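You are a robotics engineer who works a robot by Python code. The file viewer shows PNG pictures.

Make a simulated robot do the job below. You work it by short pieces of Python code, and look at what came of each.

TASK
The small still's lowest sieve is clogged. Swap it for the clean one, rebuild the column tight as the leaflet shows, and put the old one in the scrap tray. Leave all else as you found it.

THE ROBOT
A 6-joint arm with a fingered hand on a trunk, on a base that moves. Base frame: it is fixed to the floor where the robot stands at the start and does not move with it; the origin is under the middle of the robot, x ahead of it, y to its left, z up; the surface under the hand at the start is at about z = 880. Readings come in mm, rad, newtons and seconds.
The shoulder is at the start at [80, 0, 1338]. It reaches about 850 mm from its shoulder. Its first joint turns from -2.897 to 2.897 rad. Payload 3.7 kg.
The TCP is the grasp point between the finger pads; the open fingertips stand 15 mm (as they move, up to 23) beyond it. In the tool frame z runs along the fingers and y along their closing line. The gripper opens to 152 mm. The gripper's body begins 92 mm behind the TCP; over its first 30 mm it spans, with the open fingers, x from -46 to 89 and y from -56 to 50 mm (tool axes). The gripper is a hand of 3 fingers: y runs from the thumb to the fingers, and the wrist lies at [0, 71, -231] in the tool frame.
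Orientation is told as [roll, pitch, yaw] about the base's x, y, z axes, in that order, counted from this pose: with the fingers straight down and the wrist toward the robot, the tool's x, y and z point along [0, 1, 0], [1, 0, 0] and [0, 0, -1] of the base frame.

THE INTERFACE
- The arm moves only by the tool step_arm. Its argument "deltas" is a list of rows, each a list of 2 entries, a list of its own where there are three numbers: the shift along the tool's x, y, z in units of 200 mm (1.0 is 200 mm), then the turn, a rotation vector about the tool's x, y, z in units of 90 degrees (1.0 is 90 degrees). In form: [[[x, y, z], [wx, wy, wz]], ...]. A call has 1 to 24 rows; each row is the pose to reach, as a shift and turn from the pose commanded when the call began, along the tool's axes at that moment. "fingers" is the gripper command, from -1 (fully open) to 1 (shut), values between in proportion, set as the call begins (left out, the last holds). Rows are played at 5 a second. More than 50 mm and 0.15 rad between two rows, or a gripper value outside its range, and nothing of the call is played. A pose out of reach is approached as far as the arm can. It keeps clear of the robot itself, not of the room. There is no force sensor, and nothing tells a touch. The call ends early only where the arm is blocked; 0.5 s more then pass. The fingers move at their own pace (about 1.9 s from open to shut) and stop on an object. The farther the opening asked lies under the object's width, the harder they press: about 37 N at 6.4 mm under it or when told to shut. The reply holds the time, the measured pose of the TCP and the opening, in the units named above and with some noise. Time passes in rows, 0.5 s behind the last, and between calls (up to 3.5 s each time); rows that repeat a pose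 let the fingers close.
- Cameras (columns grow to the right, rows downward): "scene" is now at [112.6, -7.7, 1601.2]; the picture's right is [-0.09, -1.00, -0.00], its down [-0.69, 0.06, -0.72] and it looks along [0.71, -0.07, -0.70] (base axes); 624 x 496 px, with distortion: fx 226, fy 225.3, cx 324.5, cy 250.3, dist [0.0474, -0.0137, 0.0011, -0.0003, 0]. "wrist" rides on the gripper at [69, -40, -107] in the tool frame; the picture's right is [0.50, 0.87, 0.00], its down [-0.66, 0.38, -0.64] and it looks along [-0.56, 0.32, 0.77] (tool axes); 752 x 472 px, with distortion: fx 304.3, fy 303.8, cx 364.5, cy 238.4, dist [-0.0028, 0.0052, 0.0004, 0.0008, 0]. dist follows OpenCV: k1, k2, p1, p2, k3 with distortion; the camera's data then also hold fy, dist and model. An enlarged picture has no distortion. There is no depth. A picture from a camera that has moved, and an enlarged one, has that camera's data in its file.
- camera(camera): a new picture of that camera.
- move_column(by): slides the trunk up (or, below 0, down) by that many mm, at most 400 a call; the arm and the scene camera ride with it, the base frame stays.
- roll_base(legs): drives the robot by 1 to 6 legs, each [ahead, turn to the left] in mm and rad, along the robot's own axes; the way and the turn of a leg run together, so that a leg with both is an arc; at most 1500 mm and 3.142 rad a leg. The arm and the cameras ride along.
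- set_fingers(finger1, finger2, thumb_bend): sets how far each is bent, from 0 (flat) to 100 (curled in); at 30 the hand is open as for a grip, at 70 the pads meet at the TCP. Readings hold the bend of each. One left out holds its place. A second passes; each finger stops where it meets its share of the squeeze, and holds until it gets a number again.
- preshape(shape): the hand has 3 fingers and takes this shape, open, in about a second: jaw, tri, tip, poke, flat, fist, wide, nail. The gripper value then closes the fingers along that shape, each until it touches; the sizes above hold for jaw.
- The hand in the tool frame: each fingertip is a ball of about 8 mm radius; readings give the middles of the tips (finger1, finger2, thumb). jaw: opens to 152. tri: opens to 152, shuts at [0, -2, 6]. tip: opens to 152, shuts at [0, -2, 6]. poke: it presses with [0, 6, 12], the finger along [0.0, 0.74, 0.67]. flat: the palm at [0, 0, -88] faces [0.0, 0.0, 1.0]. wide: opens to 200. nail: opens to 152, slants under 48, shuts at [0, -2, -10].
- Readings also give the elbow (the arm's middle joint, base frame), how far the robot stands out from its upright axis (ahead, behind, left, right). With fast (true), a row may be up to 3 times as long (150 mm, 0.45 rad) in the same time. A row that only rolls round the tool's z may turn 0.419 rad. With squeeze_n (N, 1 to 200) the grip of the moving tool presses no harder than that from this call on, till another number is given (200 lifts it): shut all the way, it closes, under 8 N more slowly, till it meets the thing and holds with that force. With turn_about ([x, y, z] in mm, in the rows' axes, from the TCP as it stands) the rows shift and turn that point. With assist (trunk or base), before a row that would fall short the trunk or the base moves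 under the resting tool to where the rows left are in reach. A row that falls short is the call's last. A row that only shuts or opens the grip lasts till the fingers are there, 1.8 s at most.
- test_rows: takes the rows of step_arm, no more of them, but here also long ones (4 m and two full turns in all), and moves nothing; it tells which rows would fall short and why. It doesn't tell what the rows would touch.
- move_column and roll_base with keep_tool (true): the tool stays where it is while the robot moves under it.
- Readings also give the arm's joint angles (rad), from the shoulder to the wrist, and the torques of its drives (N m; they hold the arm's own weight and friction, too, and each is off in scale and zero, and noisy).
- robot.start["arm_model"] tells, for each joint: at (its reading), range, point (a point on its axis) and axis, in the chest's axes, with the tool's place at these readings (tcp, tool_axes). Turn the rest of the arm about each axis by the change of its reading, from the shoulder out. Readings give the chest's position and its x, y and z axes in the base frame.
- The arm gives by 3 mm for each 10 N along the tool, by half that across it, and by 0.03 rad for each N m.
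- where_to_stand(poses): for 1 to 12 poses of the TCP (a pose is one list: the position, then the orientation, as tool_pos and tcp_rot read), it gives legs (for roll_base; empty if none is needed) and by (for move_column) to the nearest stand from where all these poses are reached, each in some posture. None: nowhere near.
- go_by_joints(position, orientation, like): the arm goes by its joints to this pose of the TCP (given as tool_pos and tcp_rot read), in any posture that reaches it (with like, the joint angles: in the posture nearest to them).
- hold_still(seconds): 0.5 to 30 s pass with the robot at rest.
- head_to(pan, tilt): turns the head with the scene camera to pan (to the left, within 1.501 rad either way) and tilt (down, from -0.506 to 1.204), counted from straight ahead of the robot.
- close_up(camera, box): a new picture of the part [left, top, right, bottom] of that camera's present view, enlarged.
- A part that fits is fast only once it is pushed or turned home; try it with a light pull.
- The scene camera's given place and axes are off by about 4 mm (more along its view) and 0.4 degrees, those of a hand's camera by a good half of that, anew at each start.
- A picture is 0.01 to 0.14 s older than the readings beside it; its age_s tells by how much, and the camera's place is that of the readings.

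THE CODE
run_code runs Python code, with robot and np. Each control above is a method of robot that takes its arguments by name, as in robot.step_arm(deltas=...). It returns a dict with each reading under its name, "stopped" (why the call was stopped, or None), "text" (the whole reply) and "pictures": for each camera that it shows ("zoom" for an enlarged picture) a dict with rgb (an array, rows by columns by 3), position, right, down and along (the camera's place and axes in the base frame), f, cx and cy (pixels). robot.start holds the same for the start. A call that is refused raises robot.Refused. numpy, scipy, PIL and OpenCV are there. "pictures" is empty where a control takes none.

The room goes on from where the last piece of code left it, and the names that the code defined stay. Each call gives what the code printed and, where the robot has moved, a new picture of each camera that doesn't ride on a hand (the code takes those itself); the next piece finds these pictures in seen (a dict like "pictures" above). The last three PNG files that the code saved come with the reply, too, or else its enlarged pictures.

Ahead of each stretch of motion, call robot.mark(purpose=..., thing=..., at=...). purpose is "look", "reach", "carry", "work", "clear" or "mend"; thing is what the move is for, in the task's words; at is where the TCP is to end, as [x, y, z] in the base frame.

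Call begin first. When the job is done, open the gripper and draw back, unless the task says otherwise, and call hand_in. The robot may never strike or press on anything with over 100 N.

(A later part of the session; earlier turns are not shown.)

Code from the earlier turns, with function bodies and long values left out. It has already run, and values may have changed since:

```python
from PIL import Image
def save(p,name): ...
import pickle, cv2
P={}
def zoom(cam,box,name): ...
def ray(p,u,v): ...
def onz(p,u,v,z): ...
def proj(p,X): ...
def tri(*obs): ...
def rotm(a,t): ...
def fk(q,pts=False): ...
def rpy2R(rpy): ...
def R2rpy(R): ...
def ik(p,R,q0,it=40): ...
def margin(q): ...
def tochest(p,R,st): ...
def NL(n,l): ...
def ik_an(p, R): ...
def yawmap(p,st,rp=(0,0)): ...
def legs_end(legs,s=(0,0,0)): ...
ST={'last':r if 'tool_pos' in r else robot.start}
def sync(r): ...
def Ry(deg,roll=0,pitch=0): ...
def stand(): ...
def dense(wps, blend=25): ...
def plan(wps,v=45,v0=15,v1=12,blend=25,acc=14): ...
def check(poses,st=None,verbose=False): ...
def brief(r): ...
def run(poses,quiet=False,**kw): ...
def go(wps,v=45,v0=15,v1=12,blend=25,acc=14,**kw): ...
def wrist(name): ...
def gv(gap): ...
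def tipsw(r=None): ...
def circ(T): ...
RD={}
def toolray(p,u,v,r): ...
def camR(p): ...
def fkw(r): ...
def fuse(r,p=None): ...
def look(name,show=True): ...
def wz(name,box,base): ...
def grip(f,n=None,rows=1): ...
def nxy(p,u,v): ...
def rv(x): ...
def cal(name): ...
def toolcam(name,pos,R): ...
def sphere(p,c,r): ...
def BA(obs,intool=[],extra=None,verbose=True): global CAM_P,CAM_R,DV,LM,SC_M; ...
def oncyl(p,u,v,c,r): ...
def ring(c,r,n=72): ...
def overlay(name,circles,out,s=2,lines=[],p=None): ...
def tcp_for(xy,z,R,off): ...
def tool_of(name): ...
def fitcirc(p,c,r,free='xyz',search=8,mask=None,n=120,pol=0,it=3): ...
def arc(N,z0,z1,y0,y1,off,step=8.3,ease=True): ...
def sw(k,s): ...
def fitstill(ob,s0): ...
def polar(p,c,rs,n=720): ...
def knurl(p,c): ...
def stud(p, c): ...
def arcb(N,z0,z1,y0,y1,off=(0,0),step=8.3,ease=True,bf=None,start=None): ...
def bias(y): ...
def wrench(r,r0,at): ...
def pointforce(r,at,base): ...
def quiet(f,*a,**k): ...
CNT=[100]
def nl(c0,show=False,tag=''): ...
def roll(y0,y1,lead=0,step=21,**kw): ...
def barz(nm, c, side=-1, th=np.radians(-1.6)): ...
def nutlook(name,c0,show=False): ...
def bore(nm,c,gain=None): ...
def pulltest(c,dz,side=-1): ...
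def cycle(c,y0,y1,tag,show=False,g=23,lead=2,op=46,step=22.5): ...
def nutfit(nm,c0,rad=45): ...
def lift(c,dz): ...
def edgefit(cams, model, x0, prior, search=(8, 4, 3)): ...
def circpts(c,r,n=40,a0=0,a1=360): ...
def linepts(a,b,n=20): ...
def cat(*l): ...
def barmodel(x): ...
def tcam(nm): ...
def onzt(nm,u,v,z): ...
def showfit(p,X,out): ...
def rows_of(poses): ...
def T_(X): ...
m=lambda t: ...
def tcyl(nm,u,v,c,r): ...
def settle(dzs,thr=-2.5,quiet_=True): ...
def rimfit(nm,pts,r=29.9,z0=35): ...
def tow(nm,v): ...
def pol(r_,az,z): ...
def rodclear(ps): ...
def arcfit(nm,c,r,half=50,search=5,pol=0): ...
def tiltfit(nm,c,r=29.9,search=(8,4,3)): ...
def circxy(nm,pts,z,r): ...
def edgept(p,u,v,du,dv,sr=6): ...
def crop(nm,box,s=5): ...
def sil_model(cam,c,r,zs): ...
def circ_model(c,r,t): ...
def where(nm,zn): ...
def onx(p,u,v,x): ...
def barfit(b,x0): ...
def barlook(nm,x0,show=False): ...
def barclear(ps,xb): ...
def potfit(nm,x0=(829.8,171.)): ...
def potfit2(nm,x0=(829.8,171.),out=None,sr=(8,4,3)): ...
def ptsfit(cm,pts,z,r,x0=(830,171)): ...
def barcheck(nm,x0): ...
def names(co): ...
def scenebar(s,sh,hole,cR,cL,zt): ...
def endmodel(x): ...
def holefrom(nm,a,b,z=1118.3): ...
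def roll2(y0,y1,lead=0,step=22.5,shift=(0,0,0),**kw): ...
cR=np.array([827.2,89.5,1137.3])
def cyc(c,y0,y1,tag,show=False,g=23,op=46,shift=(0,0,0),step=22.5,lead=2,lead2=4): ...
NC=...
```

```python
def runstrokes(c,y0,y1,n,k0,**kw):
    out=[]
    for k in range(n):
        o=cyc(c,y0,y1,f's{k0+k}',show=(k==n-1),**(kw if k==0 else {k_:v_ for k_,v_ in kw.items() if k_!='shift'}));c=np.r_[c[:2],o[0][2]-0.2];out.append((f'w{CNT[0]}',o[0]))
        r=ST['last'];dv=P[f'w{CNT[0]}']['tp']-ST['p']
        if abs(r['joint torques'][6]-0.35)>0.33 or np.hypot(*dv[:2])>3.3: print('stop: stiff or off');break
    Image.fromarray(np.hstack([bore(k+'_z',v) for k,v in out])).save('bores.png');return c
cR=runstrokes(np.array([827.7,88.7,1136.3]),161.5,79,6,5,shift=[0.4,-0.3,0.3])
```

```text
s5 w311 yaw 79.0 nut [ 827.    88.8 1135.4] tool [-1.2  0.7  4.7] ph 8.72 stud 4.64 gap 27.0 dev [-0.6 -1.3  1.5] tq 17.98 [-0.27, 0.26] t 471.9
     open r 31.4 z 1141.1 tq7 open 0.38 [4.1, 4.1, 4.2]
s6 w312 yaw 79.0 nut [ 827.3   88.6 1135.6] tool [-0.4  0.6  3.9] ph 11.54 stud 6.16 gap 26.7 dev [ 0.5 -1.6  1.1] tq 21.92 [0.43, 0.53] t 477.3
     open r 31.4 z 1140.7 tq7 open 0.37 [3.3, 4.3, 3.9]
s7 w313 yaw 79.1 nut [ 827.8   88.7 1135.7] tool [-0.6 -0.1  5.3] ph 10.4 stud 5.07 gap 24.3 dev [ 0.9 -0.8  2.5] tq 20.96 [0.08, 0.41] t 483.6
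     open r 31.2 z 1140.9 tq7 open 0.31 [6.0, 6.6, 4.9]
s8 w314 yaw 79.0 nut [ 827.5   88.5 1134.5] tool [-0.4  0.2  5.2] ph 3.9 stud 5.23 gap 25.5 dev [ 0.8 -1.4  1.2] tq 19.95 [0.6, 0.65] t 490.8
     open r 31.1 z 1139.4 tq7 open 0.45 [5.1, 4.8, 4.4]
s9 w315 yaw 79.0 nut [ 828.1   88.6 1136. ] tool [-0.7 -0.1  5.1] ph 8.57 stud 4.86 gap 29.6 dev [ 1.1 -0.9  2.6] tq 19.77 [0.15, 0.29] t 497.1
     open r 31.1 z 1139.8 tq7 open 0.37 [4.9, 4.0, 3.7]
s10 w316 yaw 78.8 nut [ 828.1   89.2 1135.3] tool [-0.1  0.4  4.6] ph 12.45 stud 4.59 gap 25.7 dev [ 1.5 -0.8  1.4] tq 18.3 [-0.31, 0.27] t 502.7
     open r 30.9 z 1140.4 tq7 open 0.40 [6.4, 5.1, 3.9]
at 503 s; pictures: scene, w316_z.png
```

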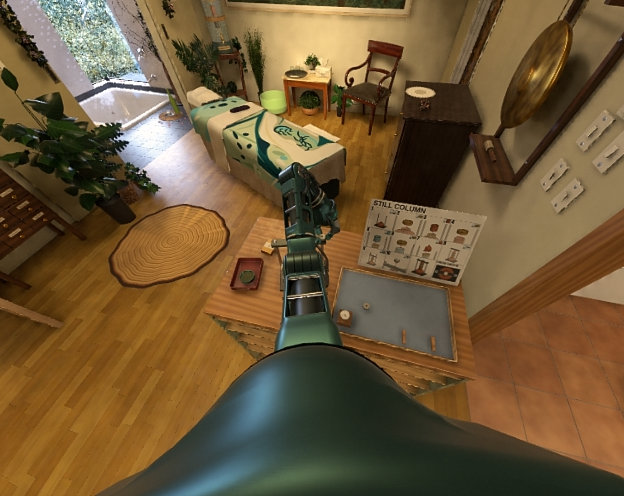

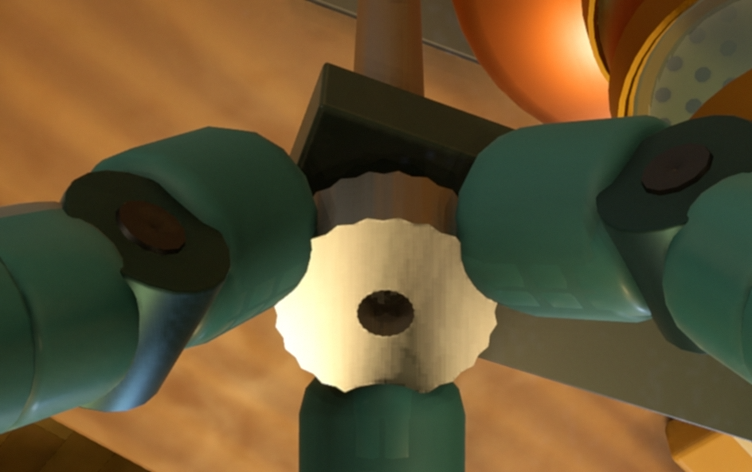

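View /workdir/runs/start0/bores.png

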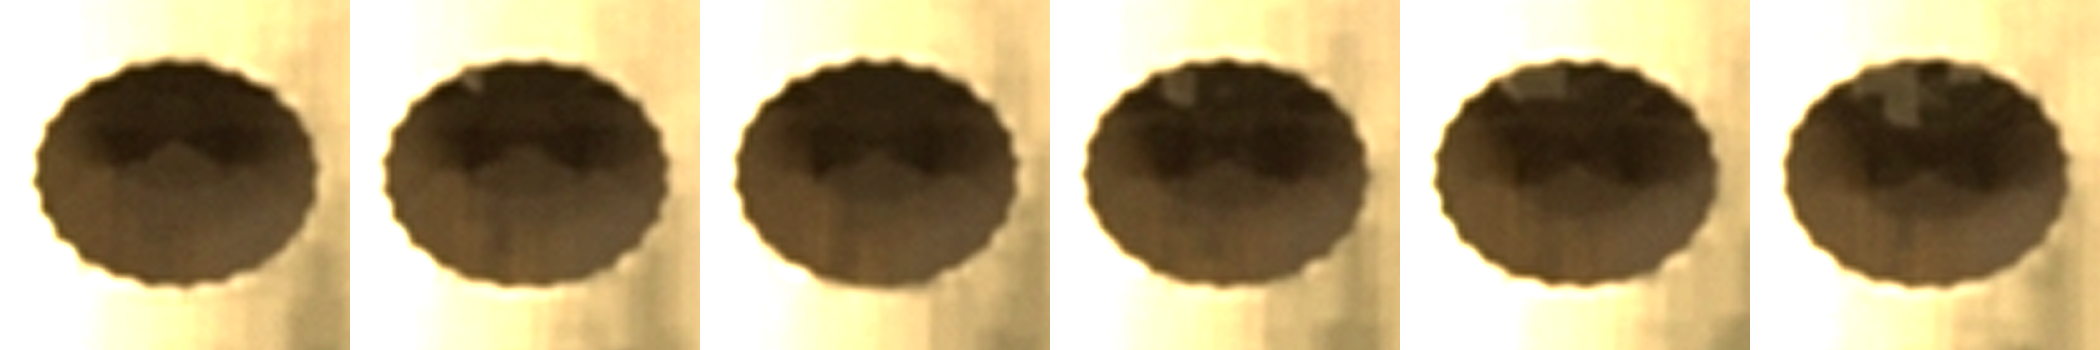

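```python
cR=runstrokes(np.array([827.7,88.8,1134.8]),161.5,79,6,11,shift=[0,0,-0.3])
```

```text
s11 w317 yaw 78.8 nut [ 827.1   88.4 1135.2] tool [-0.5  0.3  4.2] ph 11.13 stud 5.14 gap 25.0 dev [ 0.2 -1.5  1.2] tq 18.33 [-0.49, 0.16] t 508.2
     open r 31.7 z 1139.3 tq7 open 0.32 [5.3, 4.4, 5.1]
s12 w318 yaw 79.1 nut [ 826.9   88.6 1135.4] tool [-0.2 -0.2  6.1] ph 11.2 stud 4.35 gap 24.0 dev [ 0.4 -0.8  3.3] tq 18.8 [-0.06, 0.38] t 514.4
     open r 31.1 z 1140.4 tq7 open 0.27 [6.6, 6.3, 6.2]
s13 w319 yaw 79.0 nut [ 827.2   88.8 1134.1] tool [0.1 0.5 5.2] ph 4.61 stud 4.26 gap 25.9 dev [ 0.9 -1.4  1.1] tq 19.52 [-0.65, 0.2] t 519.5
     open r 31.4 z 1141.2 tq7 open 0.39 [4.8, 3.8, 5.6]
s14 w320 yaw 79.1 nut [ 827.3   88.6 1134.4] tool [0.1 0.2 5.6] ph 9.84 stud 5.49 gap 25.5 dev [ 1.  -1.3  1.8] tq 19.51 [-0.03, 0.51] t 525.1
     open r 31.3 z 1140.2 tq7 open 0.33 [5.2, 4.7, 5.3]
s15 w321 yaw 79.1 nut [ 826.6   88.9 1133.5] tool [-0.1 -0.3  6.2] ph 9.78 stud 3.74 gap 25.5 dev [ 0.2 -0.5  1.5] tq 20.37 [-0.17, 0.26] t 530.6
     open r 30.7 z 1139.9 tq7 open 0.35 [4.3, 5.1, 4.7]
s16 w322 yaw 79.0 nut [ 827.6   88.4 1133.8] tool [-0.1  0.2  6.3] ph 3.24 stud 3.99 gap 27.5 dev [ 1.2 -1.4  1.9] tq 20.74 [0.44, 0.56] t 535.8
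     open r 30.5 z 1141.6 tq7 open 0.42 [3.8, 4.4, 3.7]
at 536 s; pictures: scene, w322_z.png
```

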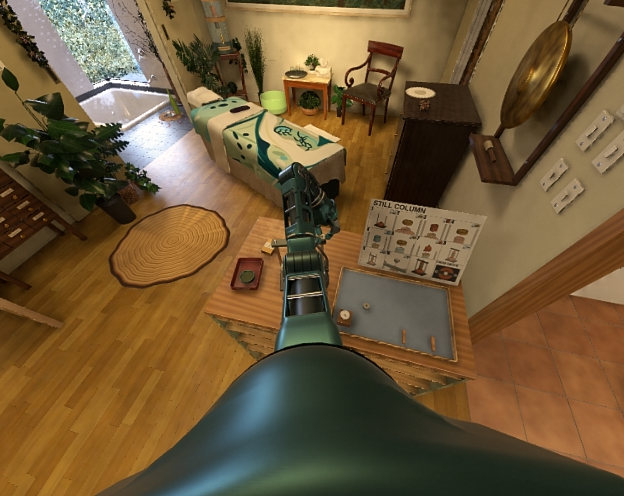

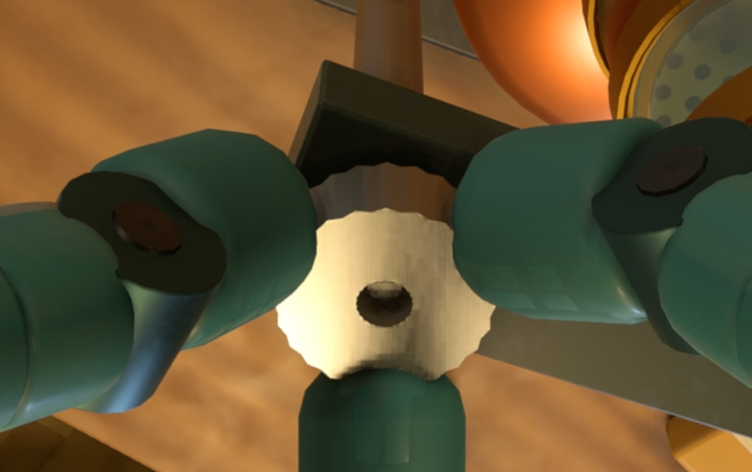

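```python
print([k for k in P if k.startswith(('w10_','w11','w12_','w13_','w14_','w15_','w24','w25','w26','w137','w138','w136'))][:40])
ims=[]
for nm,c_ in (('w10_z',[832,89,1133]),('w14_z',[828,89,1133]),('w24_z',[827,89,1133]),('w137_z',[831.9,252.8,1133])):
    if nm in P:
        cz=cal(nm);g_=P[nm]['rgb'];print(nm,P[nm]['f'])
        save(P[nm],nm+'.png')
Image.open('bores.png').save('a.png')
```

```text
['w10_z', 'w11', 'w11_z', 'w12_z', 'w13_z', 'w13_a', 'w13_b', 'w14_z', 'w15_z', 'w24', 'w24_z', 'w25', 'w25_z', 'w26', 'w26_z', 'w110', 'w110_z', 'w111', 'w111_z', 'w112', 'w112_z', 'w113', 'w113_z', 'w114', 'w114_z', 'w115', 'w115_z', 'w116', 'w116_z', 'w117', 'w117_z', 'w118', 'w118_z', 'w119', 'w119_z', 'w136', 'w136_z', 'w137', 'w137_z', 'w138']
w10_z 1100.7
w14_z 1301.3
w24_z 1301.3
w137_z 1193.1
at 536 s; pictures: w14_z.png, w24_z.png, w137_z.png
```

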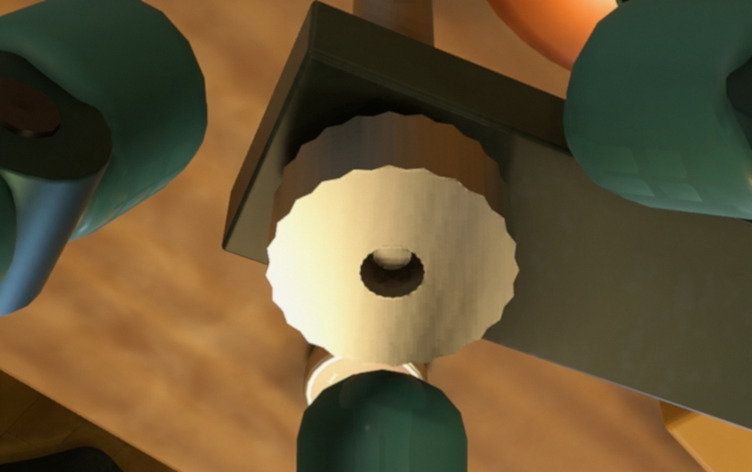

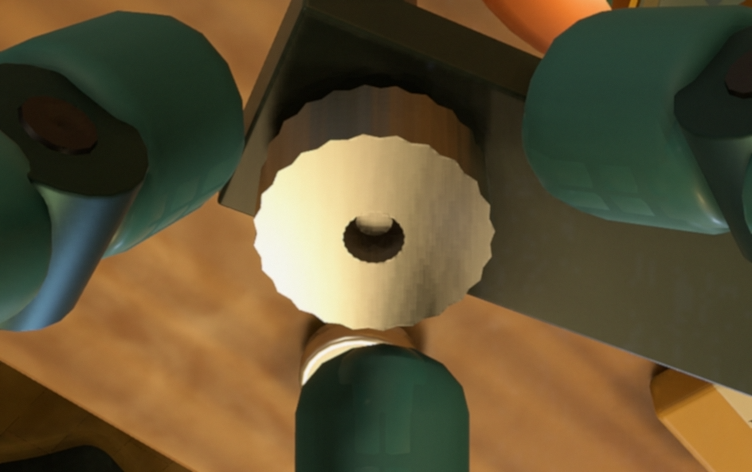

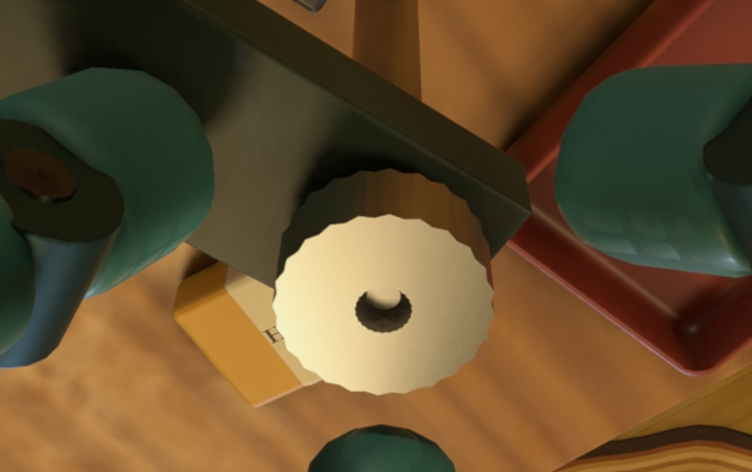

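```python
def depth(nm,c,new=True):
    # stud depth from a 6x enlargement of the bore
    if new:
        u,v=proj(cal(nm),c)[0];wz(nm+'_b',[int(u-31),int(v-20),int(u+31),int(v+20)],nm);z=nm+'_b'
    else: z=nm+'_z'
    p=cal(z);s=p['f']/1200
    b=fitcirc(p,c,3.28,'xy',search=6*s,pol=1)[0]
    o_=p['position'];az=np.degrees(np.arctan2(c[1]-o_[1],c[0]-o_[0]));g=cv2.GaussianBlur(p['rgb'].astype(np.float32).mean(2),(0,0),0.6*s)
    t=np.linspace(az-50,az+50,25);ds=np.arange(1.0,5.6,0.02)
    V=np.array([cv2.remap(g,*[a[None].astype(np.float32) for a in proj(p,circ_model([b[0],b[1],c[2]-d],2.0,t)[0]).T],cv2.INTER_LINEAR)[0].mean() for d in ds])
    d=V[10:]-V[:-10];return round(float(ds[5:-5][d.argmax()]),2),round(float(d.max()),1)
print('now',depth('w322',np.array([827.6,88.4,1133.8])),depth('w322',np.array([827.6,88.4,1133.8]),False))
for nm,c_ in (('w321',[826.6,88.9,1133.5]),('w320',[827.3,88.6,1134.4]),('w319',[827.2,88.8,1134.1])): print(nm,depth(nm,np.array(c_),False))
for nm,uv in (('w14',(392,272)),('w24',(374,238)),('w137',(383,311))):
    cz=cal(nm+'_z');c_=fitcirc(cz,onz(cz,*uv,1133),3.28,'xy',search=6,pol=1)[0];o_=fitcirc(cz,c_[:3],12.76,'xyz',search=6);c_=fitcirc(cz,o_[0][:3],3.28,'xy',search=5,pol=1)[0]
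    print(nm,c_[:3].round(1),depth(nm,c_[:3],False))
```

```text
now (3.56, 16.1) (5.42, 10.8)
w321 (5.24, 7.3)
w320 (5.48, 5.9)
w319 (5.04, 3.6)
w14 [ 827.    89.2 1133.8] (4.06, 13.3)
w24 [ 826.8   88.9 1133.9] (4.9, 14.4)
w137 [ 832.4  252.4 1132.8] (2.92, 16.5)
at 536 s; pictures: w322_b.png
```

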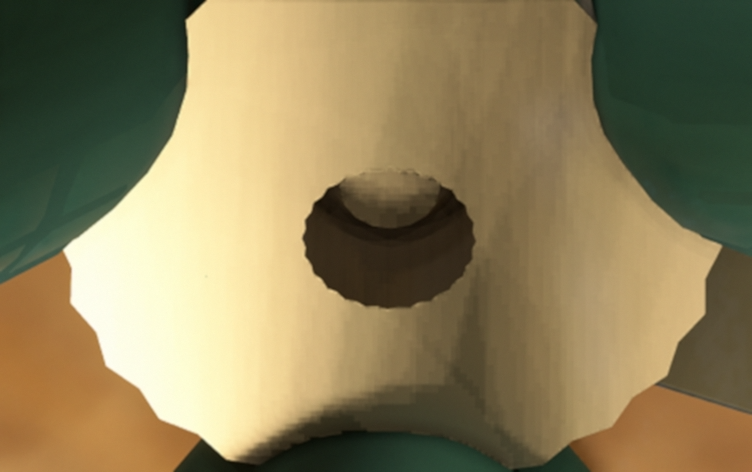

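```python
c=np.array([827.3,88.6,1133.5])
for k in (17,18,19):
    o=cyc(c,161.5,79,f's{k}',show=(k==19));nm=f'w{CNT[0]}';d=depth(nm,o[0]);print('     depth',d,'bar',barz(nm+'_z',o[0]) if False else '')
    r=ST['last'];dv=P[nm]['tp']-ST['p']
    if abs(r['joint torques'][6]-0.35)>0.33 or np.hypot(*dv[:2])>3.3: print('stop');break
zoom('scene',[268,222,338,296],'s325');None
```

```text
s17 w323 yaw 79.2 nut [ 827.3   89.2 1132.9] tool [-0.4  0.1  6.7] ph 8.77 stud 3.38 gap 30.0 dev [ 0.6 -0.5  1.4] tq 19.67 [-0.2, 0.16] t 541.6
     open r 30.7 z 1140.9 tq7 open 0.32 [4.8, 2.5, 4.2]
     depth (3.32, 16.9) bar 
s18 w324 yaw 79.2 nut [ 827.9   88.9 1133.8] tool [-0.  -0.5  5.8] ph 14.17 stud 3.06 gap 27.0 dev [ 1.7 -0.3  1.4] tq 18.71 [-0.5, 0.13] t 547.7
     open r 31.2 z 1139.3 tq7 open 0.44 [3.4, 4.2, 4.9]
     depth (3.06, 20.4) bar 
s19 w325 yaw 79.0 nut [ 828.8   88.7 1132.9] tool [-0.5 -0.1  7.2] ph 14.15 stud 2.96 gap 25.2 dev [ 2.  -0.8  1.9] tq 18.9 [0.17, 0.54] t 553.2
     open r 31.1 z 1139.7 tq7 open 0.43 [4.2, 5.1, 4.8]
     depth (2.9, 18.3) bar
at 553 s; pictures: scene, w325_z.png, w325_b.png, s325.png
```

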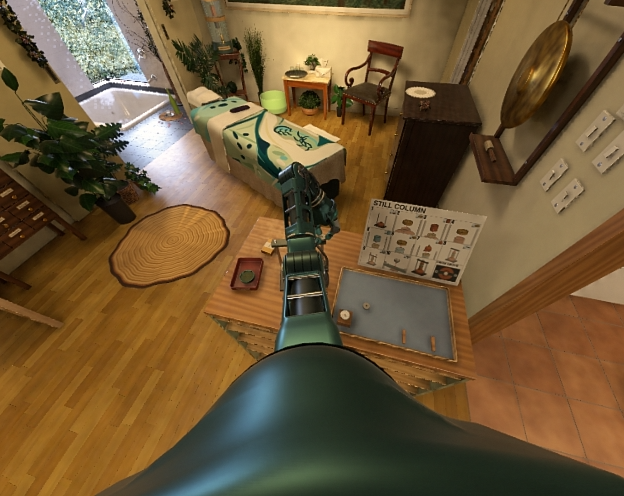

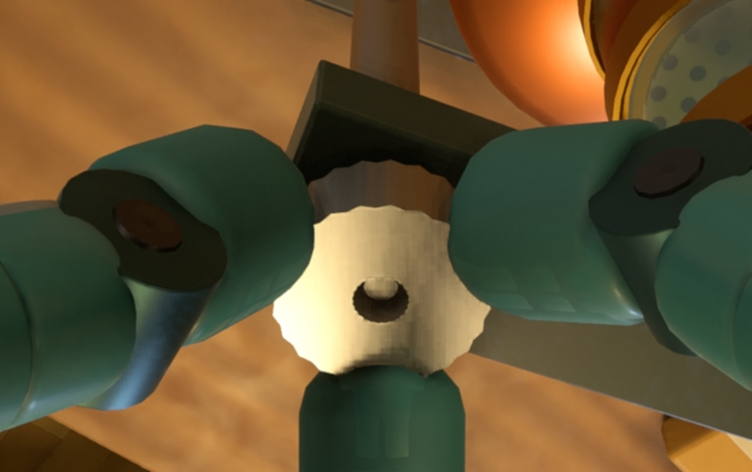

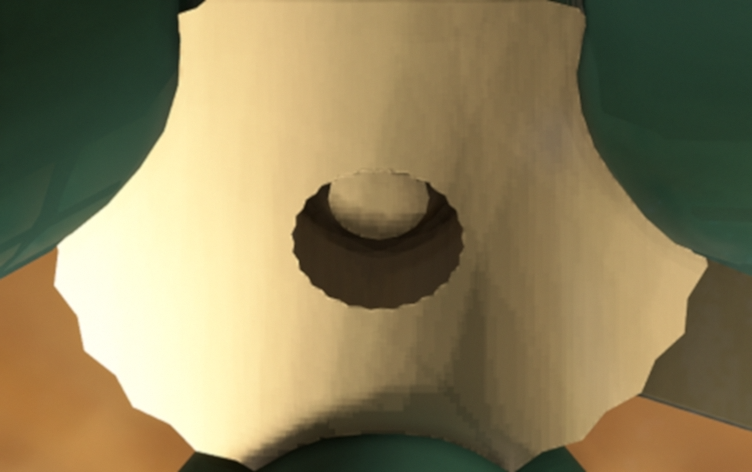

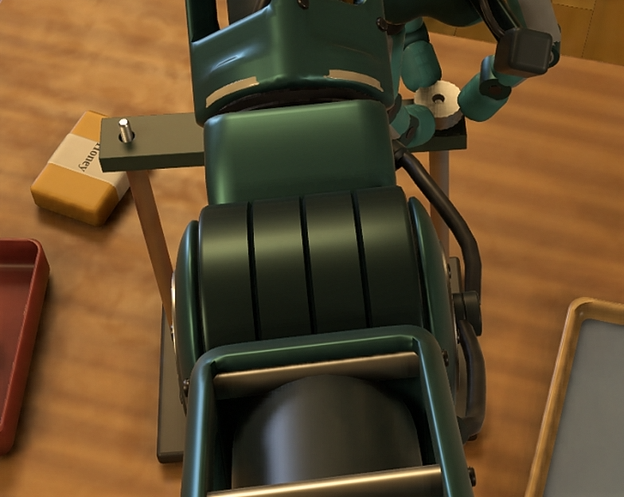

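```python
p0=ST['p'].copy();Rn=Ry(122);print(p0)
wps=[((p0[0]+0.5,p0[1]-0.5,1156),Ry(92)),((795,50,1152),Ry(104)),((700,-40,1020),Ry(118)),((657,-64,945),Rn),((654.8,-65,917),Rn)]
ps=plan(wps,v=47,v0=12,v1=8,blend=18,acc=14);print(len(ps),check(ps))
for p_,R_ in ps[:7]: print(p_.round(0),round(np.degrees(R2rpy(R_))[2],1),check([(p_,R_)]))
```

```text
[ 826.3   89.7 1138.2]
13 0.014
[ 826.   90. 1141.] 81.0 0.014
[ 827.   89. 1147.] 85.2 0.034
[ 825.   87. 1155.] 91.8 0.064
[ 807.   65. 1153.] 99.5 0.099
[ 785.   41. 1139.] 105.4 0.149
[ 763.   19. 1107.] 108.8 0.226
[ 740.   -2. 1075.] 112.1 0.319
at 553 s; pictures: none, as the robot has not moved
```

```python
robot.mark(purpose='reach',thing='left nut',at=[656,-66,902])
r=run([(p0,ST['R'])]*2+ps,fingers=gv(48))
o=nl(np.array([656.5,-65.9,896.9]),True,'hover')
zoom('scene',[268,222,338,296],'s326');None
```

```text
t 557.7 stopped None pos [656.2, -67.4, 918.2] rot [ -0.11   0.11 122.27] gap 46.9 bend [58.0, 57.0, 58.0] 
  tips [[26.3, 15.2, 6.7], [-28.3, 16.1, 5.8], [0.3, -32.4, 5.3]] 
  q [0.443, 0.188, 0.0, 1.504, -0.4, -1.11, -2.494] tq [1.59, 10.75, 1.12, 5.68, -0.3, 0.48, 0.35] chest [209.0, 145.4, 1480.7]
hover w326 yaw 122.3 nut [656.2 -66.6 897. ] tool [-0.3  0.2 21.2] ph 2.76 stud 1.5 gap 46.9 dev [ 1.2 -1.9  1.2] tq 10.75 [0.48, 0.35] t 557.7
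at 558 s; pictures: scene, w326_z.png, s326.png
```

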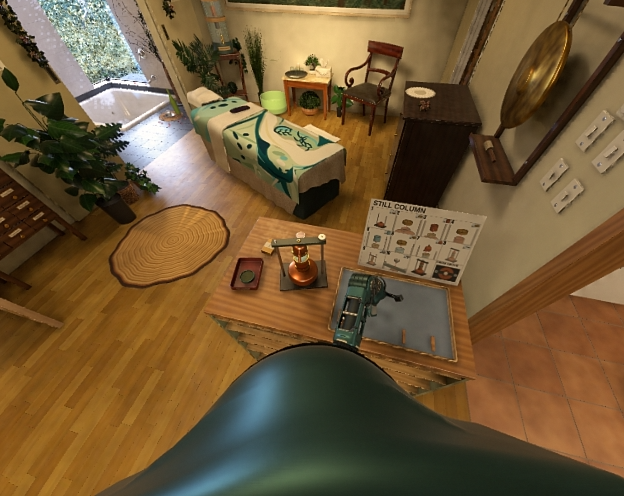

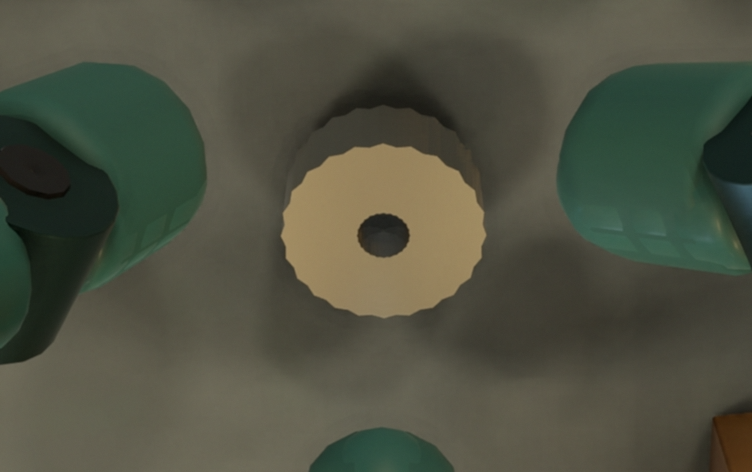

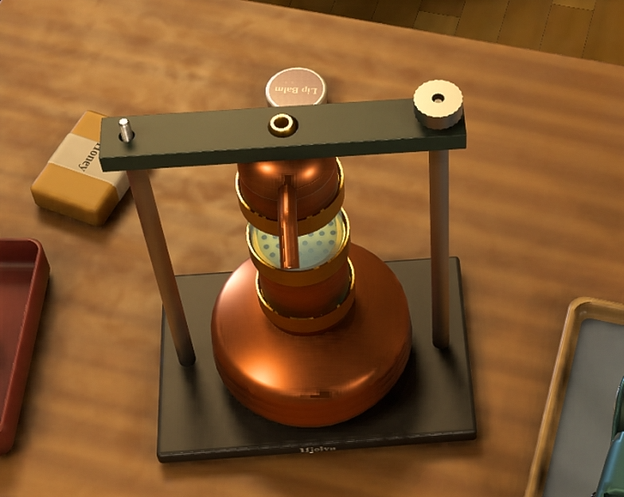

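```python
p0=ST['p'].copy();q=p0+[0.2,0.2,-15.4]
r=run([(np.r_[q[:2],911],Rn),(np.r_[q[:2],904.5],Rn),(q,Rn)],quiet=True)
r=grip(gv(23),20,rows=3);o=nl(np.array([656.3,-66.4,897.5]),True,'grip')
p0=ST['p'].copy();Rs=Ry(177.5)
wps=[((p0[0]+1,p0[1]+2,945),Ry(123)),((700,70,1080),Ry(146)),((765,205,1160),Ry(168)),((822,248,1159),Ry(176.5)),((830.6,253,1150),Rs)]
ps=plan(wps,v=47,v0=10,v1=6,blend=25,acc=13);print(len(ps),check(ps))
for p_,R_ in ps: print(p_.round(0),round(np.degrees(R2rpy(R_))[2],1),check([(p_,R_)]))
```

```text
t 560.0 stopped None pos [656.2, -67.6, 903.1] rot [ -0.23   0.11 122.04] gap 29.0 bend [66.0, 66.0, 63.0] 
  tips [[14.1, 8.5, 4.2], [-14.9, 9.0, 4.3], [-0.6, -19.2, 3.8]] 
  q [0.443, 0.19, 0.0, 1.447, -0.414, -1.058, -2.468] tq [0.75, 11.18, 1.67, 5.39, -0.35, 0.46, 0.3] chest [208.9, 145.5, 1480.6]
grip w327 yaw 122.0 nut [657.2 -67.  898.2] tool [-0.4 -0.8  5.8] ph 2.53 stud 7.31 gap 29.0 dev [ 1.4 -1.7  2.3] tq 11.18 [0.46, 0.3] t 560.0
14 0.076
[655. -64. 911.] 122.2 0.52
[656. -62. 934.] 122.7 0.479
[662. -46. 962.] 125.9 0.421
[672. -14. 994.] 131.4 0.361
[ 683.   17. 1026.] 136.9 0.306
[ 693.   49. 1058.] 142.3 0.256
[ 706.   82. 1087.] 148.0 0.214
[ 724.  119. 1109.] 154.0 0.184
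[ 741.  156. 1131.] 160.0 0.154
[ 759.  192. 1152.] 166.0 0.124
[ 788.  222. 1160.] 171.4 0.102
[ 813.  241. 1159.] 175.2 0.085
[ 827.  251. 1154.] 177.1 0.077
[ 831.  253. 1150.] 177.5 0.076
at 560 s; pictures: scene, w327_z.png
```

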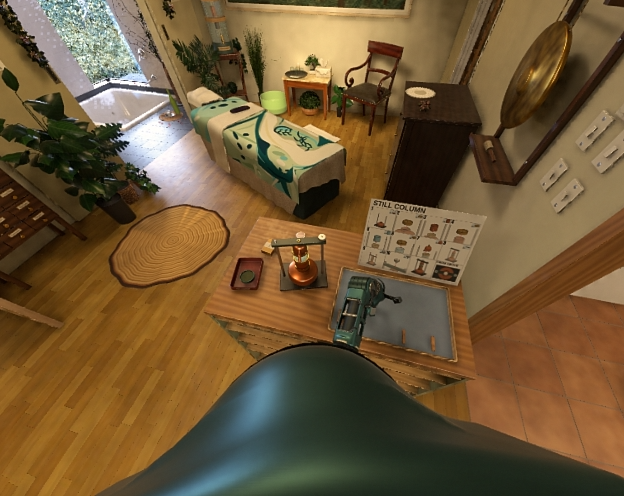

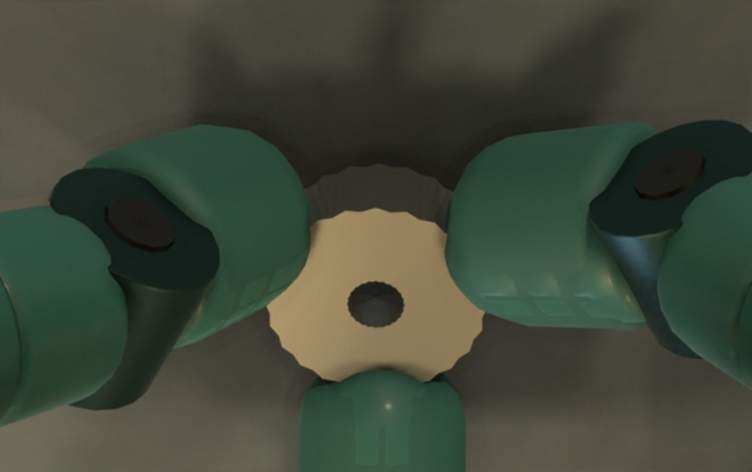

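```python
Rs=Ry(180)
print([(a,check([(np.array([831,253,z]),Ry(a)) for z in (1137,1141)])) for a in (88,89,90,91,92,179,180,181)])
wps=[((p0[0]+1,p0[1]+2,945),Ry(123)),((698,70,1084),Ry(146)),((765,205,1161),Ry(169)),((822,248,1160),Ry(178.5)),((830.2,253.3,1151.5),Rs)]
ps=plan(wps,v=47,v0=10,v1=6,blend=25,acc=13);print(len(ps),check(ps));assert check(ps)>0.01
robot.mark(purpose='carry',thing='left nut',at=[831.5,253,1143])
r=run(ps)
o=nl(np.array([832,253,1148.5]),True,'hover')
save(P[f'w{CNT[0]}'],'a.png');save(P['w162_z'],'b.png')
```

```text
[(88, 0.008), (89, 0.013), (90, 0.018), (91, 0.024), (92, 0.03), (179, 0.056), (180, 0.04), (181, 0.024)]
14 0.037
t 563.2 stopped None pos [829.2, 253.5, 1154.9] rot [   0.29    0.29 -179.85] gap 29.0 bend [66.0, 66.0, 63.0] 
  tips [[14.9, 9.2, 2.7], [-14.9, 9.0, 4.3], [-0.6, -19.2, 3.8]] 
  q [-0.216, 0.735, 0.0, 1.506, -0.147, -1.552, -2.969] tq [0.72, 17.35, 1.28, 5.57, -0.23, 0.77, 0.4] chest [209.1, 145.6, 1480.6]
hover w328 yaw 180.1 nut [ 831.   254.  1149.2] tool [-0.4 -1.1  5.9] ph 0.54 stud 1.5 gap 29.0 dev [-0.3  0.3  3.6] tq 17.35 [0.77, 0.4] t 563.2
at 563 s; pictures: scene, w328_z.png, a.png, b.png
```

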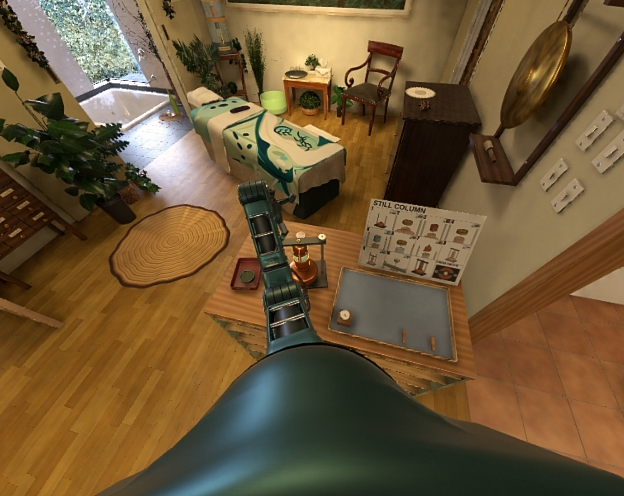

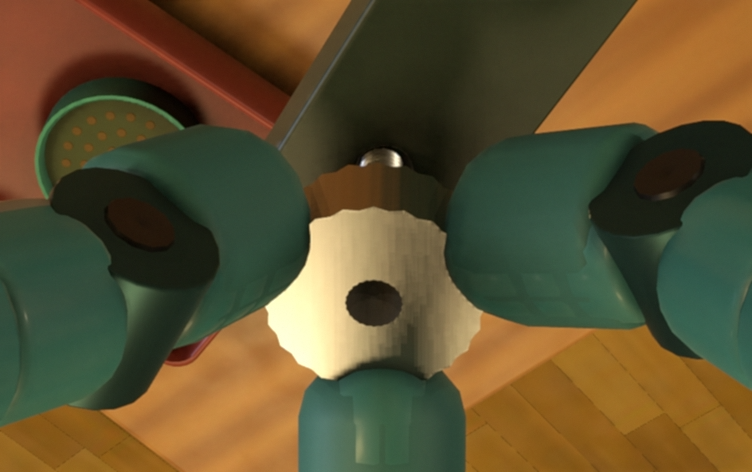

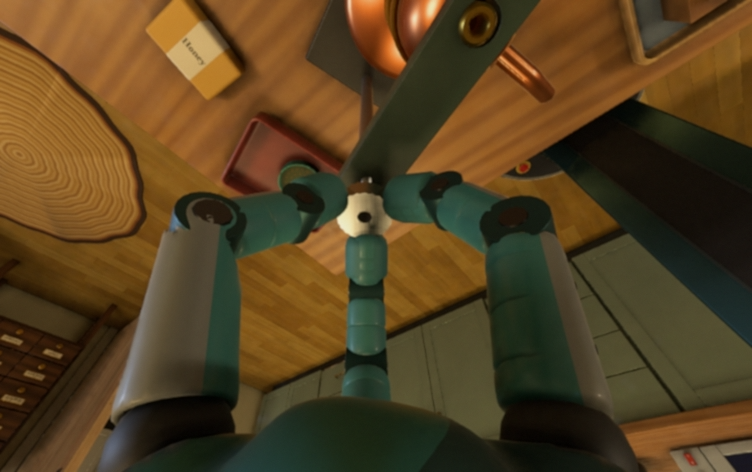

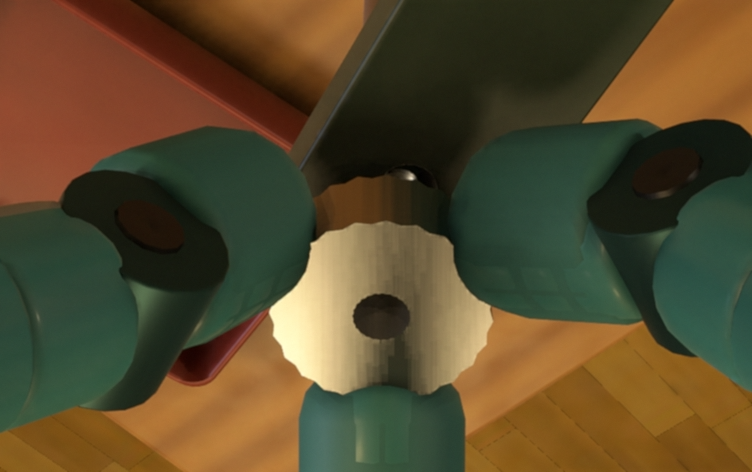

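```python
cz=cal('w328_z');wz('w328_s',[346,162,386,192],'w328');wz('w328_n',[430,0,540,70],'w328')
for z in (1118,1119):
    e=onz(cz,381,150.5,z);d=(e-cz['position'])[:2];d/=np.linalg.norm(d);print(z,'stud',e[:2]+2.9*d,'hole',onz(cz,382,146.5,z)[:2]+3.84*d)
print('rod',edgefit([cal('w328')],lambda x:sil_model(cz,x,5.4,np.linspace(1010,1060,20)),np.array([831.8,253.]),np.array([1,1.]),search=(3,2,2)))
for z in (1118,1119):
    for pts in ([(377,0),(280,150)],[(636,0),(535,133)]):
        A_,B_=[onz(cz,*u,z) for u in pts];print(z,'edge x at y=253: %.2f'%(A_[0]+(B_[0]-A_[0])*(253-A_[1])/(B_[1]-A_[1])),end='  ')
    print()
print('nut',o[0])
```

```text
1118 stud [830.307 253.642] hole [830.026 253.871]
1119 stud [830.577 253.17 ] hole [830.295 253.403]
rod (array([830.711, 253.086]), 0.29, 0.91, 34)
1118 edge x at y=253: 843.37  1118 edge x at y=253: 815.55  
1119 edge x at y=253: 843.58  1119 edge x at y=253: 815.94  
nut [ 830.962  253.953 1149.233]
at 563 s; pictures: w328_s.png, w328_n.png
```

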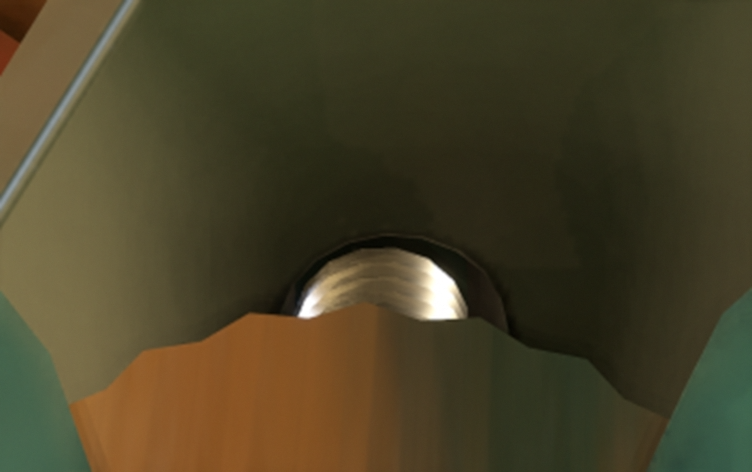

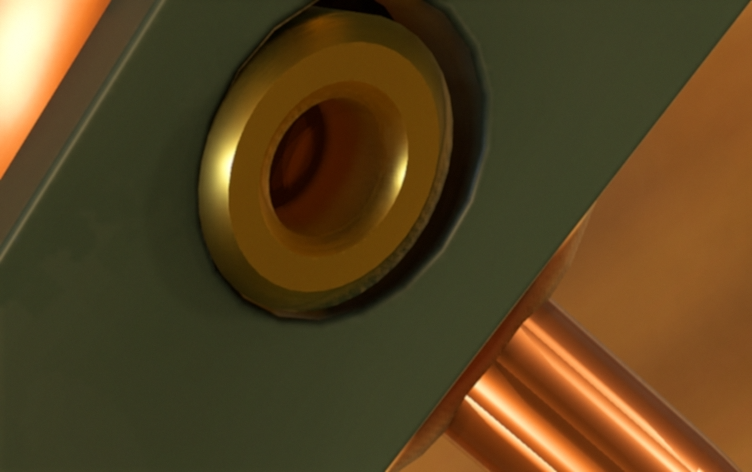

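```python
p0=ST['p'].copy();B0=np.array(ST['last']['joint torques'])
r=run([(p0+[-0.3,-0.5,-2.5],Rs),(p0+[-0.3,-0.5,-5],Rs),(p0+[-0.3,-0.5,-7],Rs)],quiet=True);F=pointforce(r,tipsw().mean(0),B0)[0];print('F',F.round(1))
o=nl(np.array([830.6,253.4,1142.3]),False,'on')
if o[0][2]<1143.6 and o[1][2]>5.0:
    r=run([(p0+[-0.3,-0.5,-10],Rs),(p0+[-0.3,-0.5,-12],Rs),(p0+[-0.3,-0.5,-13.2],Rs)],quiet=True);print('F',pointforce(r,tipsw().mean(0),B0)[0].round(1))
    o=nl(np.array([830.6,253.4,1137.5]),True,'thread')
```

```text
F [-0.3  0.3 -1.1]
on w329 yaw 180.0 nut [ 831.6  253.3 1140.9] tool [-0.4 -1.1  5.9] ph 14.8 stud 1.5 gap 29.0 dev [0.6 0.2 2.3] tq 17.3 [0.62, 0.45] t 564.3
F [ 0.  -1.7 -5.6]
thread w330 yaw 180.1 nut [ 830.8  253.4 1137.1] tool [-0.8 -0.8  5.6] ph 0.53 stud 7.18 gap 30.2 dev [-0.  -0.1  4.4] tq 15.36 [0.26, 0.26] t 565.1
at 565 s; pictures: scene, w330_z.png
```

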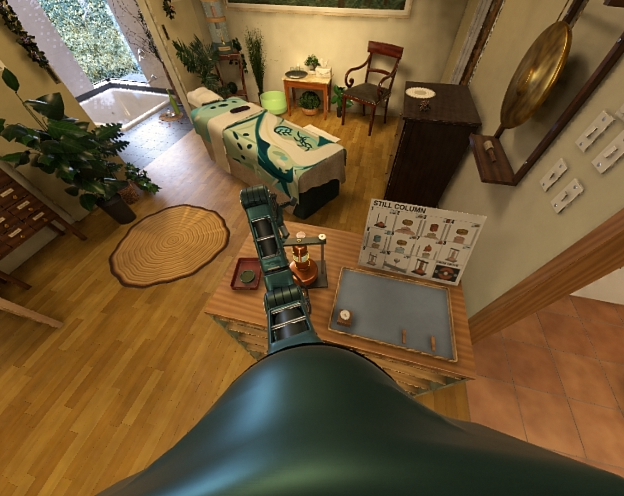

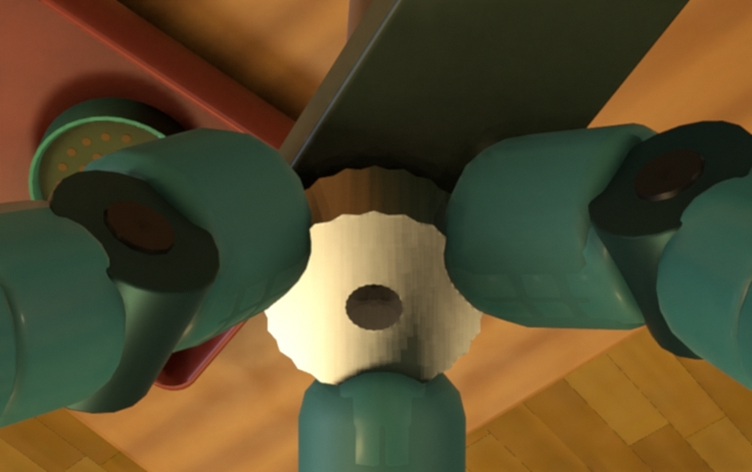

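```python
print(ST['p']);robot.mark(purpose='work',thing='left nut',at=[831.5,253,1139])
r=roll2(180,91,lead=1,step=15,shift=[0.7,0.4,0.2])
cL=np.array([831.4,253,1137.2]);o=nl(cL,False,'s1')
cL=runstrokes(cL,180,91,4,2,shift=[0.2,0,0.2])
```

```text
[ 829.9  252.8 1138.3]
s1 w331 yaw 91.4 nut [ 831.8  253.3 1136.8] tool [-0.7 -0.3  5.2] ph 1.8 stud 7.0 gap 30.2 dev [0.4 0.4 3.4] tq 16.83 [-0.32, 0.27] t 567.0
s2 w332 yaw 91.0 nut [ 831.8  252.  1136.5] tool [-1.3 -0.2  3.3] ph 3.59 stud 6.72 gap 25.4 dev [-0.3 -1.1  1.1] tq 21.02 [0.42, 0.51] t 573.1
     open r 30.8 z 1140.6 tq7 open 0.38 [5.9, 4.9, 4.6]
s3 w333 yaw 90.9 nut [ 832.   252.8 1136.5] tool [-0.4  0.4  4. ] ph 5.18 stud 6.67 gap 26.5 dev [ 0.8 -0.8  1.8] tq 21.1 [-0.2, 0.26] t 578.7
     open r 30.3 z 1141.5 tq7 open 0.35 [3.4, 4.6, 4.2]
s4 w334 yaw 91.0 nut [ 832.9  252.9 1135.8] tool [-1.  -0.2  3.5] ph 5.77 stud 6.23 gap 28.8 dev [ 1.1 -0.1  0.6] tq 23.01 [0.42, 0.62] t 584.7
     open r 30.3 z 1140.5 tq7 open 0.41 [3.7, 4.3, 4.2]
s5 w335 yaw 91.0 nut [ 831.5  253.  1135.7] tool [-0.1  1.   5.5] ph 6.46 stud 5.12 gap 25.4 dev [ 0.6 -1.1  2.4] tq 20.86 [0.25, 0.52] t 590.9
     open r 30.5 z 1139.5 tq7 open 0.25 [6.0, 5.0, 6.3]
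at 591 s; pictures: scene, w335_z.png, bores.png
```

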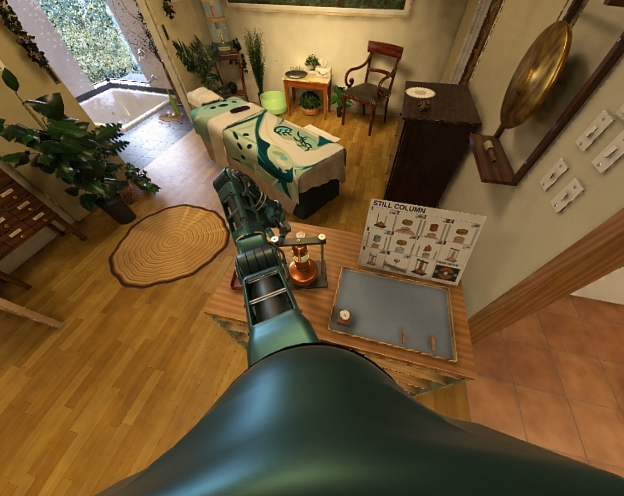

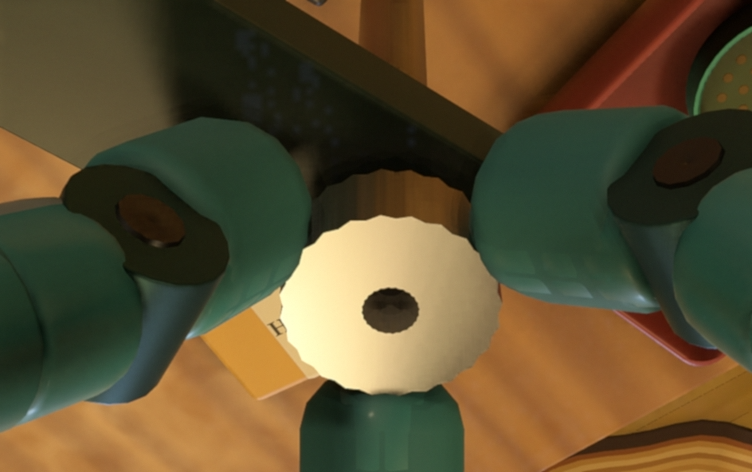

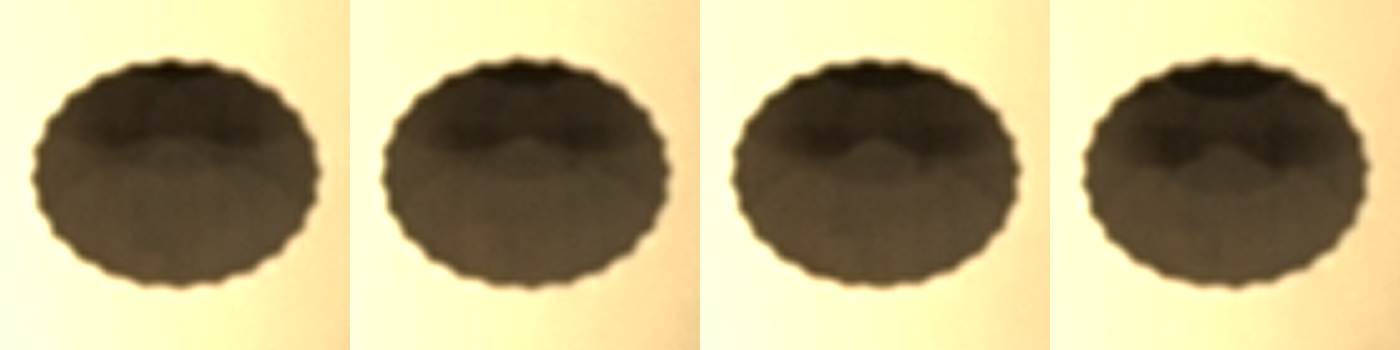

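```python
cL=runstrokes(np.array([831.9,252.8,1135.6]),180,91,10,6,shift=[0.2,0,-0.3])
nm=f'w{CNT[0]}';print(depth(nm,np.r_[o[0][:2],cL[2]+0.2]))
```

```text
s6 w336 yaw 90.8 nut [ 833.1  253.1 1136.1] tool [-1.1  0.   4.6] ph 5.26 stud 4.85 gap 27.5 dev [ 1.  -0.1  2.3] tq 18.17 [-0.48, 0.23] t 597.1
     open r 31.2 z 1141.0 tq7 open 0.35 [4.3, 4.4, 3.5]
s7 w337 yaw 91.3 nut [ 832.2  252.8 1135.3] tool [-1.2  0.3  4.5] ph 6.61 stud 5.26 gap 25.3 dev [ 0.  -0.7  1.4] tq 20.76 [0.47, 0.56] t 603.6
     open r 31.5 z 1140.4 tq7 open 0.38 [4.9, 5.0, 5.4]
s8 w338 yaw 91.1 nut [ 832.8  252.8 1134.8] tool [-1.   0.8  4.3] ph 5.62 stud 6.09 gap 27.8 dev [ 0.8 -1.2  0.7] tq 22.24 [0.02, 0.35] t 610.0
     open r 30.7 z 1139.8 tq7 open 0.30 [3.7, 4.4, 4.2]
s9 w339 yaw 91.2 nut [ 832.2  252.6 1135.1] tool [-0.9  0.5  5. ] ph 6.02 stud 5.45 gap 25.3 dev [ 0.2 -1.1  1.8] tq 21.19 [0.52, 0.6] t 617.0
     open r 31.0 z 1139.5 tq7 open 0.29 [5.5, 5.4, 4.7]
s10 w340 yaw 91.0 nut [ 832.6  252.6 1134.8] tool [-0.7  0.3  5.5] ph 5.2 stud 4.26 gap 25.9 dev [ 0.9 -0.8  2. ] tq 21.11 [-0.1, 0.3] t 623.5
     open r 30.5 z 1139.9 tq7 open 0.32 [4.6, 5.2, 5.1]
s11 w341 yaw 91.2 nut [ 831.7  252.8 1134.1] tool [-0.7 -0.2  5. ] ph 3.47 stud 6.08 gap 28.5 dev [-0.  -0.3  0.7] tq 21.06 [0.66, 0.72] t 628.7
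     open r 31.2 z 1139.2 tq7 open 0.50 [4.4, 4.0, 4.5]
stop: stiff or off
(4.2, 9.9)
at 629 s; pictures: scene, w341_b.png
```

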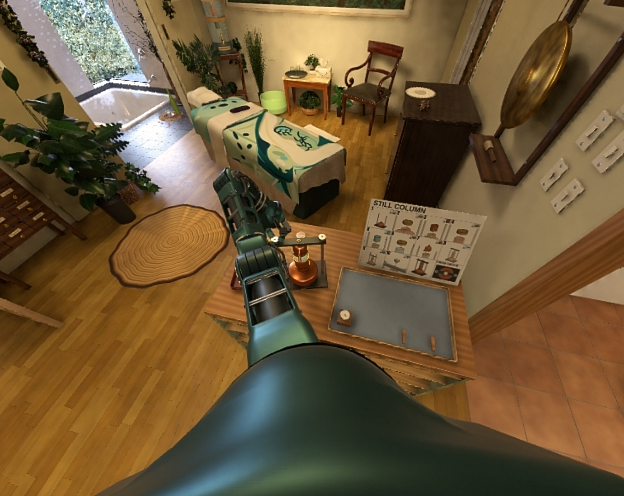

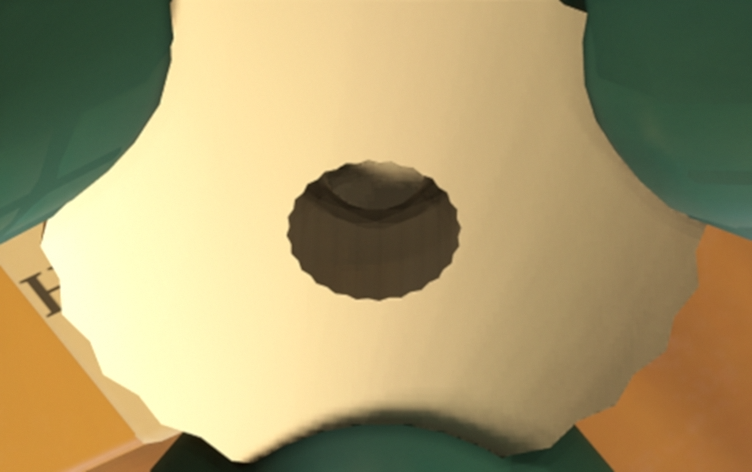

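```python
c=np.array([832,252.8,1134.0]);dprev=4.2
for k in (12,13,14,15,16):
    o=cyc(c,180,91,f's{k}',show=(k==16));nm=f'w{CNT[0]}';d=depth(nm,o[0]);print('     depth',d);c[2]=min(c[2],o[0][2])
    r=ST['last'];dv=P[nm]['tp']-ST['p']
    if r['joint torques'][6]<0.0 or np.hypot(*dv[:2])>3.3 or dprev-d[0]<0.1: print('stop');break
    dprev=d[0]
zoom('scene',[268,222,338,296],'s346');None
```

```text
s12 w342 yaw 90.9 nut [ 832.5  252.8 1134.2] tool [-0.8  0.5  5.7] ph 5.8 stud 4.8 gap 24.9 dev [ 0.6 -0.9  1.5] tq 20.95 [0.08, 0.4] t 634.5
     open r 31.2 z 1140.4 tq7 open 0.44 [5.5, 5.2, 4.9]
     depth (3.94, 10.6)
s13 w343 yaw 91.0 nut [ 832.2  252.7 1134. ] tool [-0.6  0.5  6.3] ph 5.08 stud 3.69 gap 24.7 dev [ 0.6 -0.9  1.9] tq 21.62 [0.11, 0.39] t 640.4
     open r 31.0 z 1141.1 tq7 open 0.36 [5.4, 4.9, 5.1]
     depth (3.7, 10.2)
s14 w344 yaw 91.0 nut [ 832.   252.5 1134.4] tool [-0.3  0.6  6.4] ph 5.08 stud 3.38 gap 25.3 dev [ 0.6 -1.3  2.4] tq 20.53 [0.17, 0.46] t 645.8
     open r 31.0 z 1140.6 tq7 open 0.30 [5.5, 5.1, 5.4]
     depth (5.42, 15.3)
stop
at 646 s; pictures: scene, w343_b.png, w344_b.png, s346.png
```

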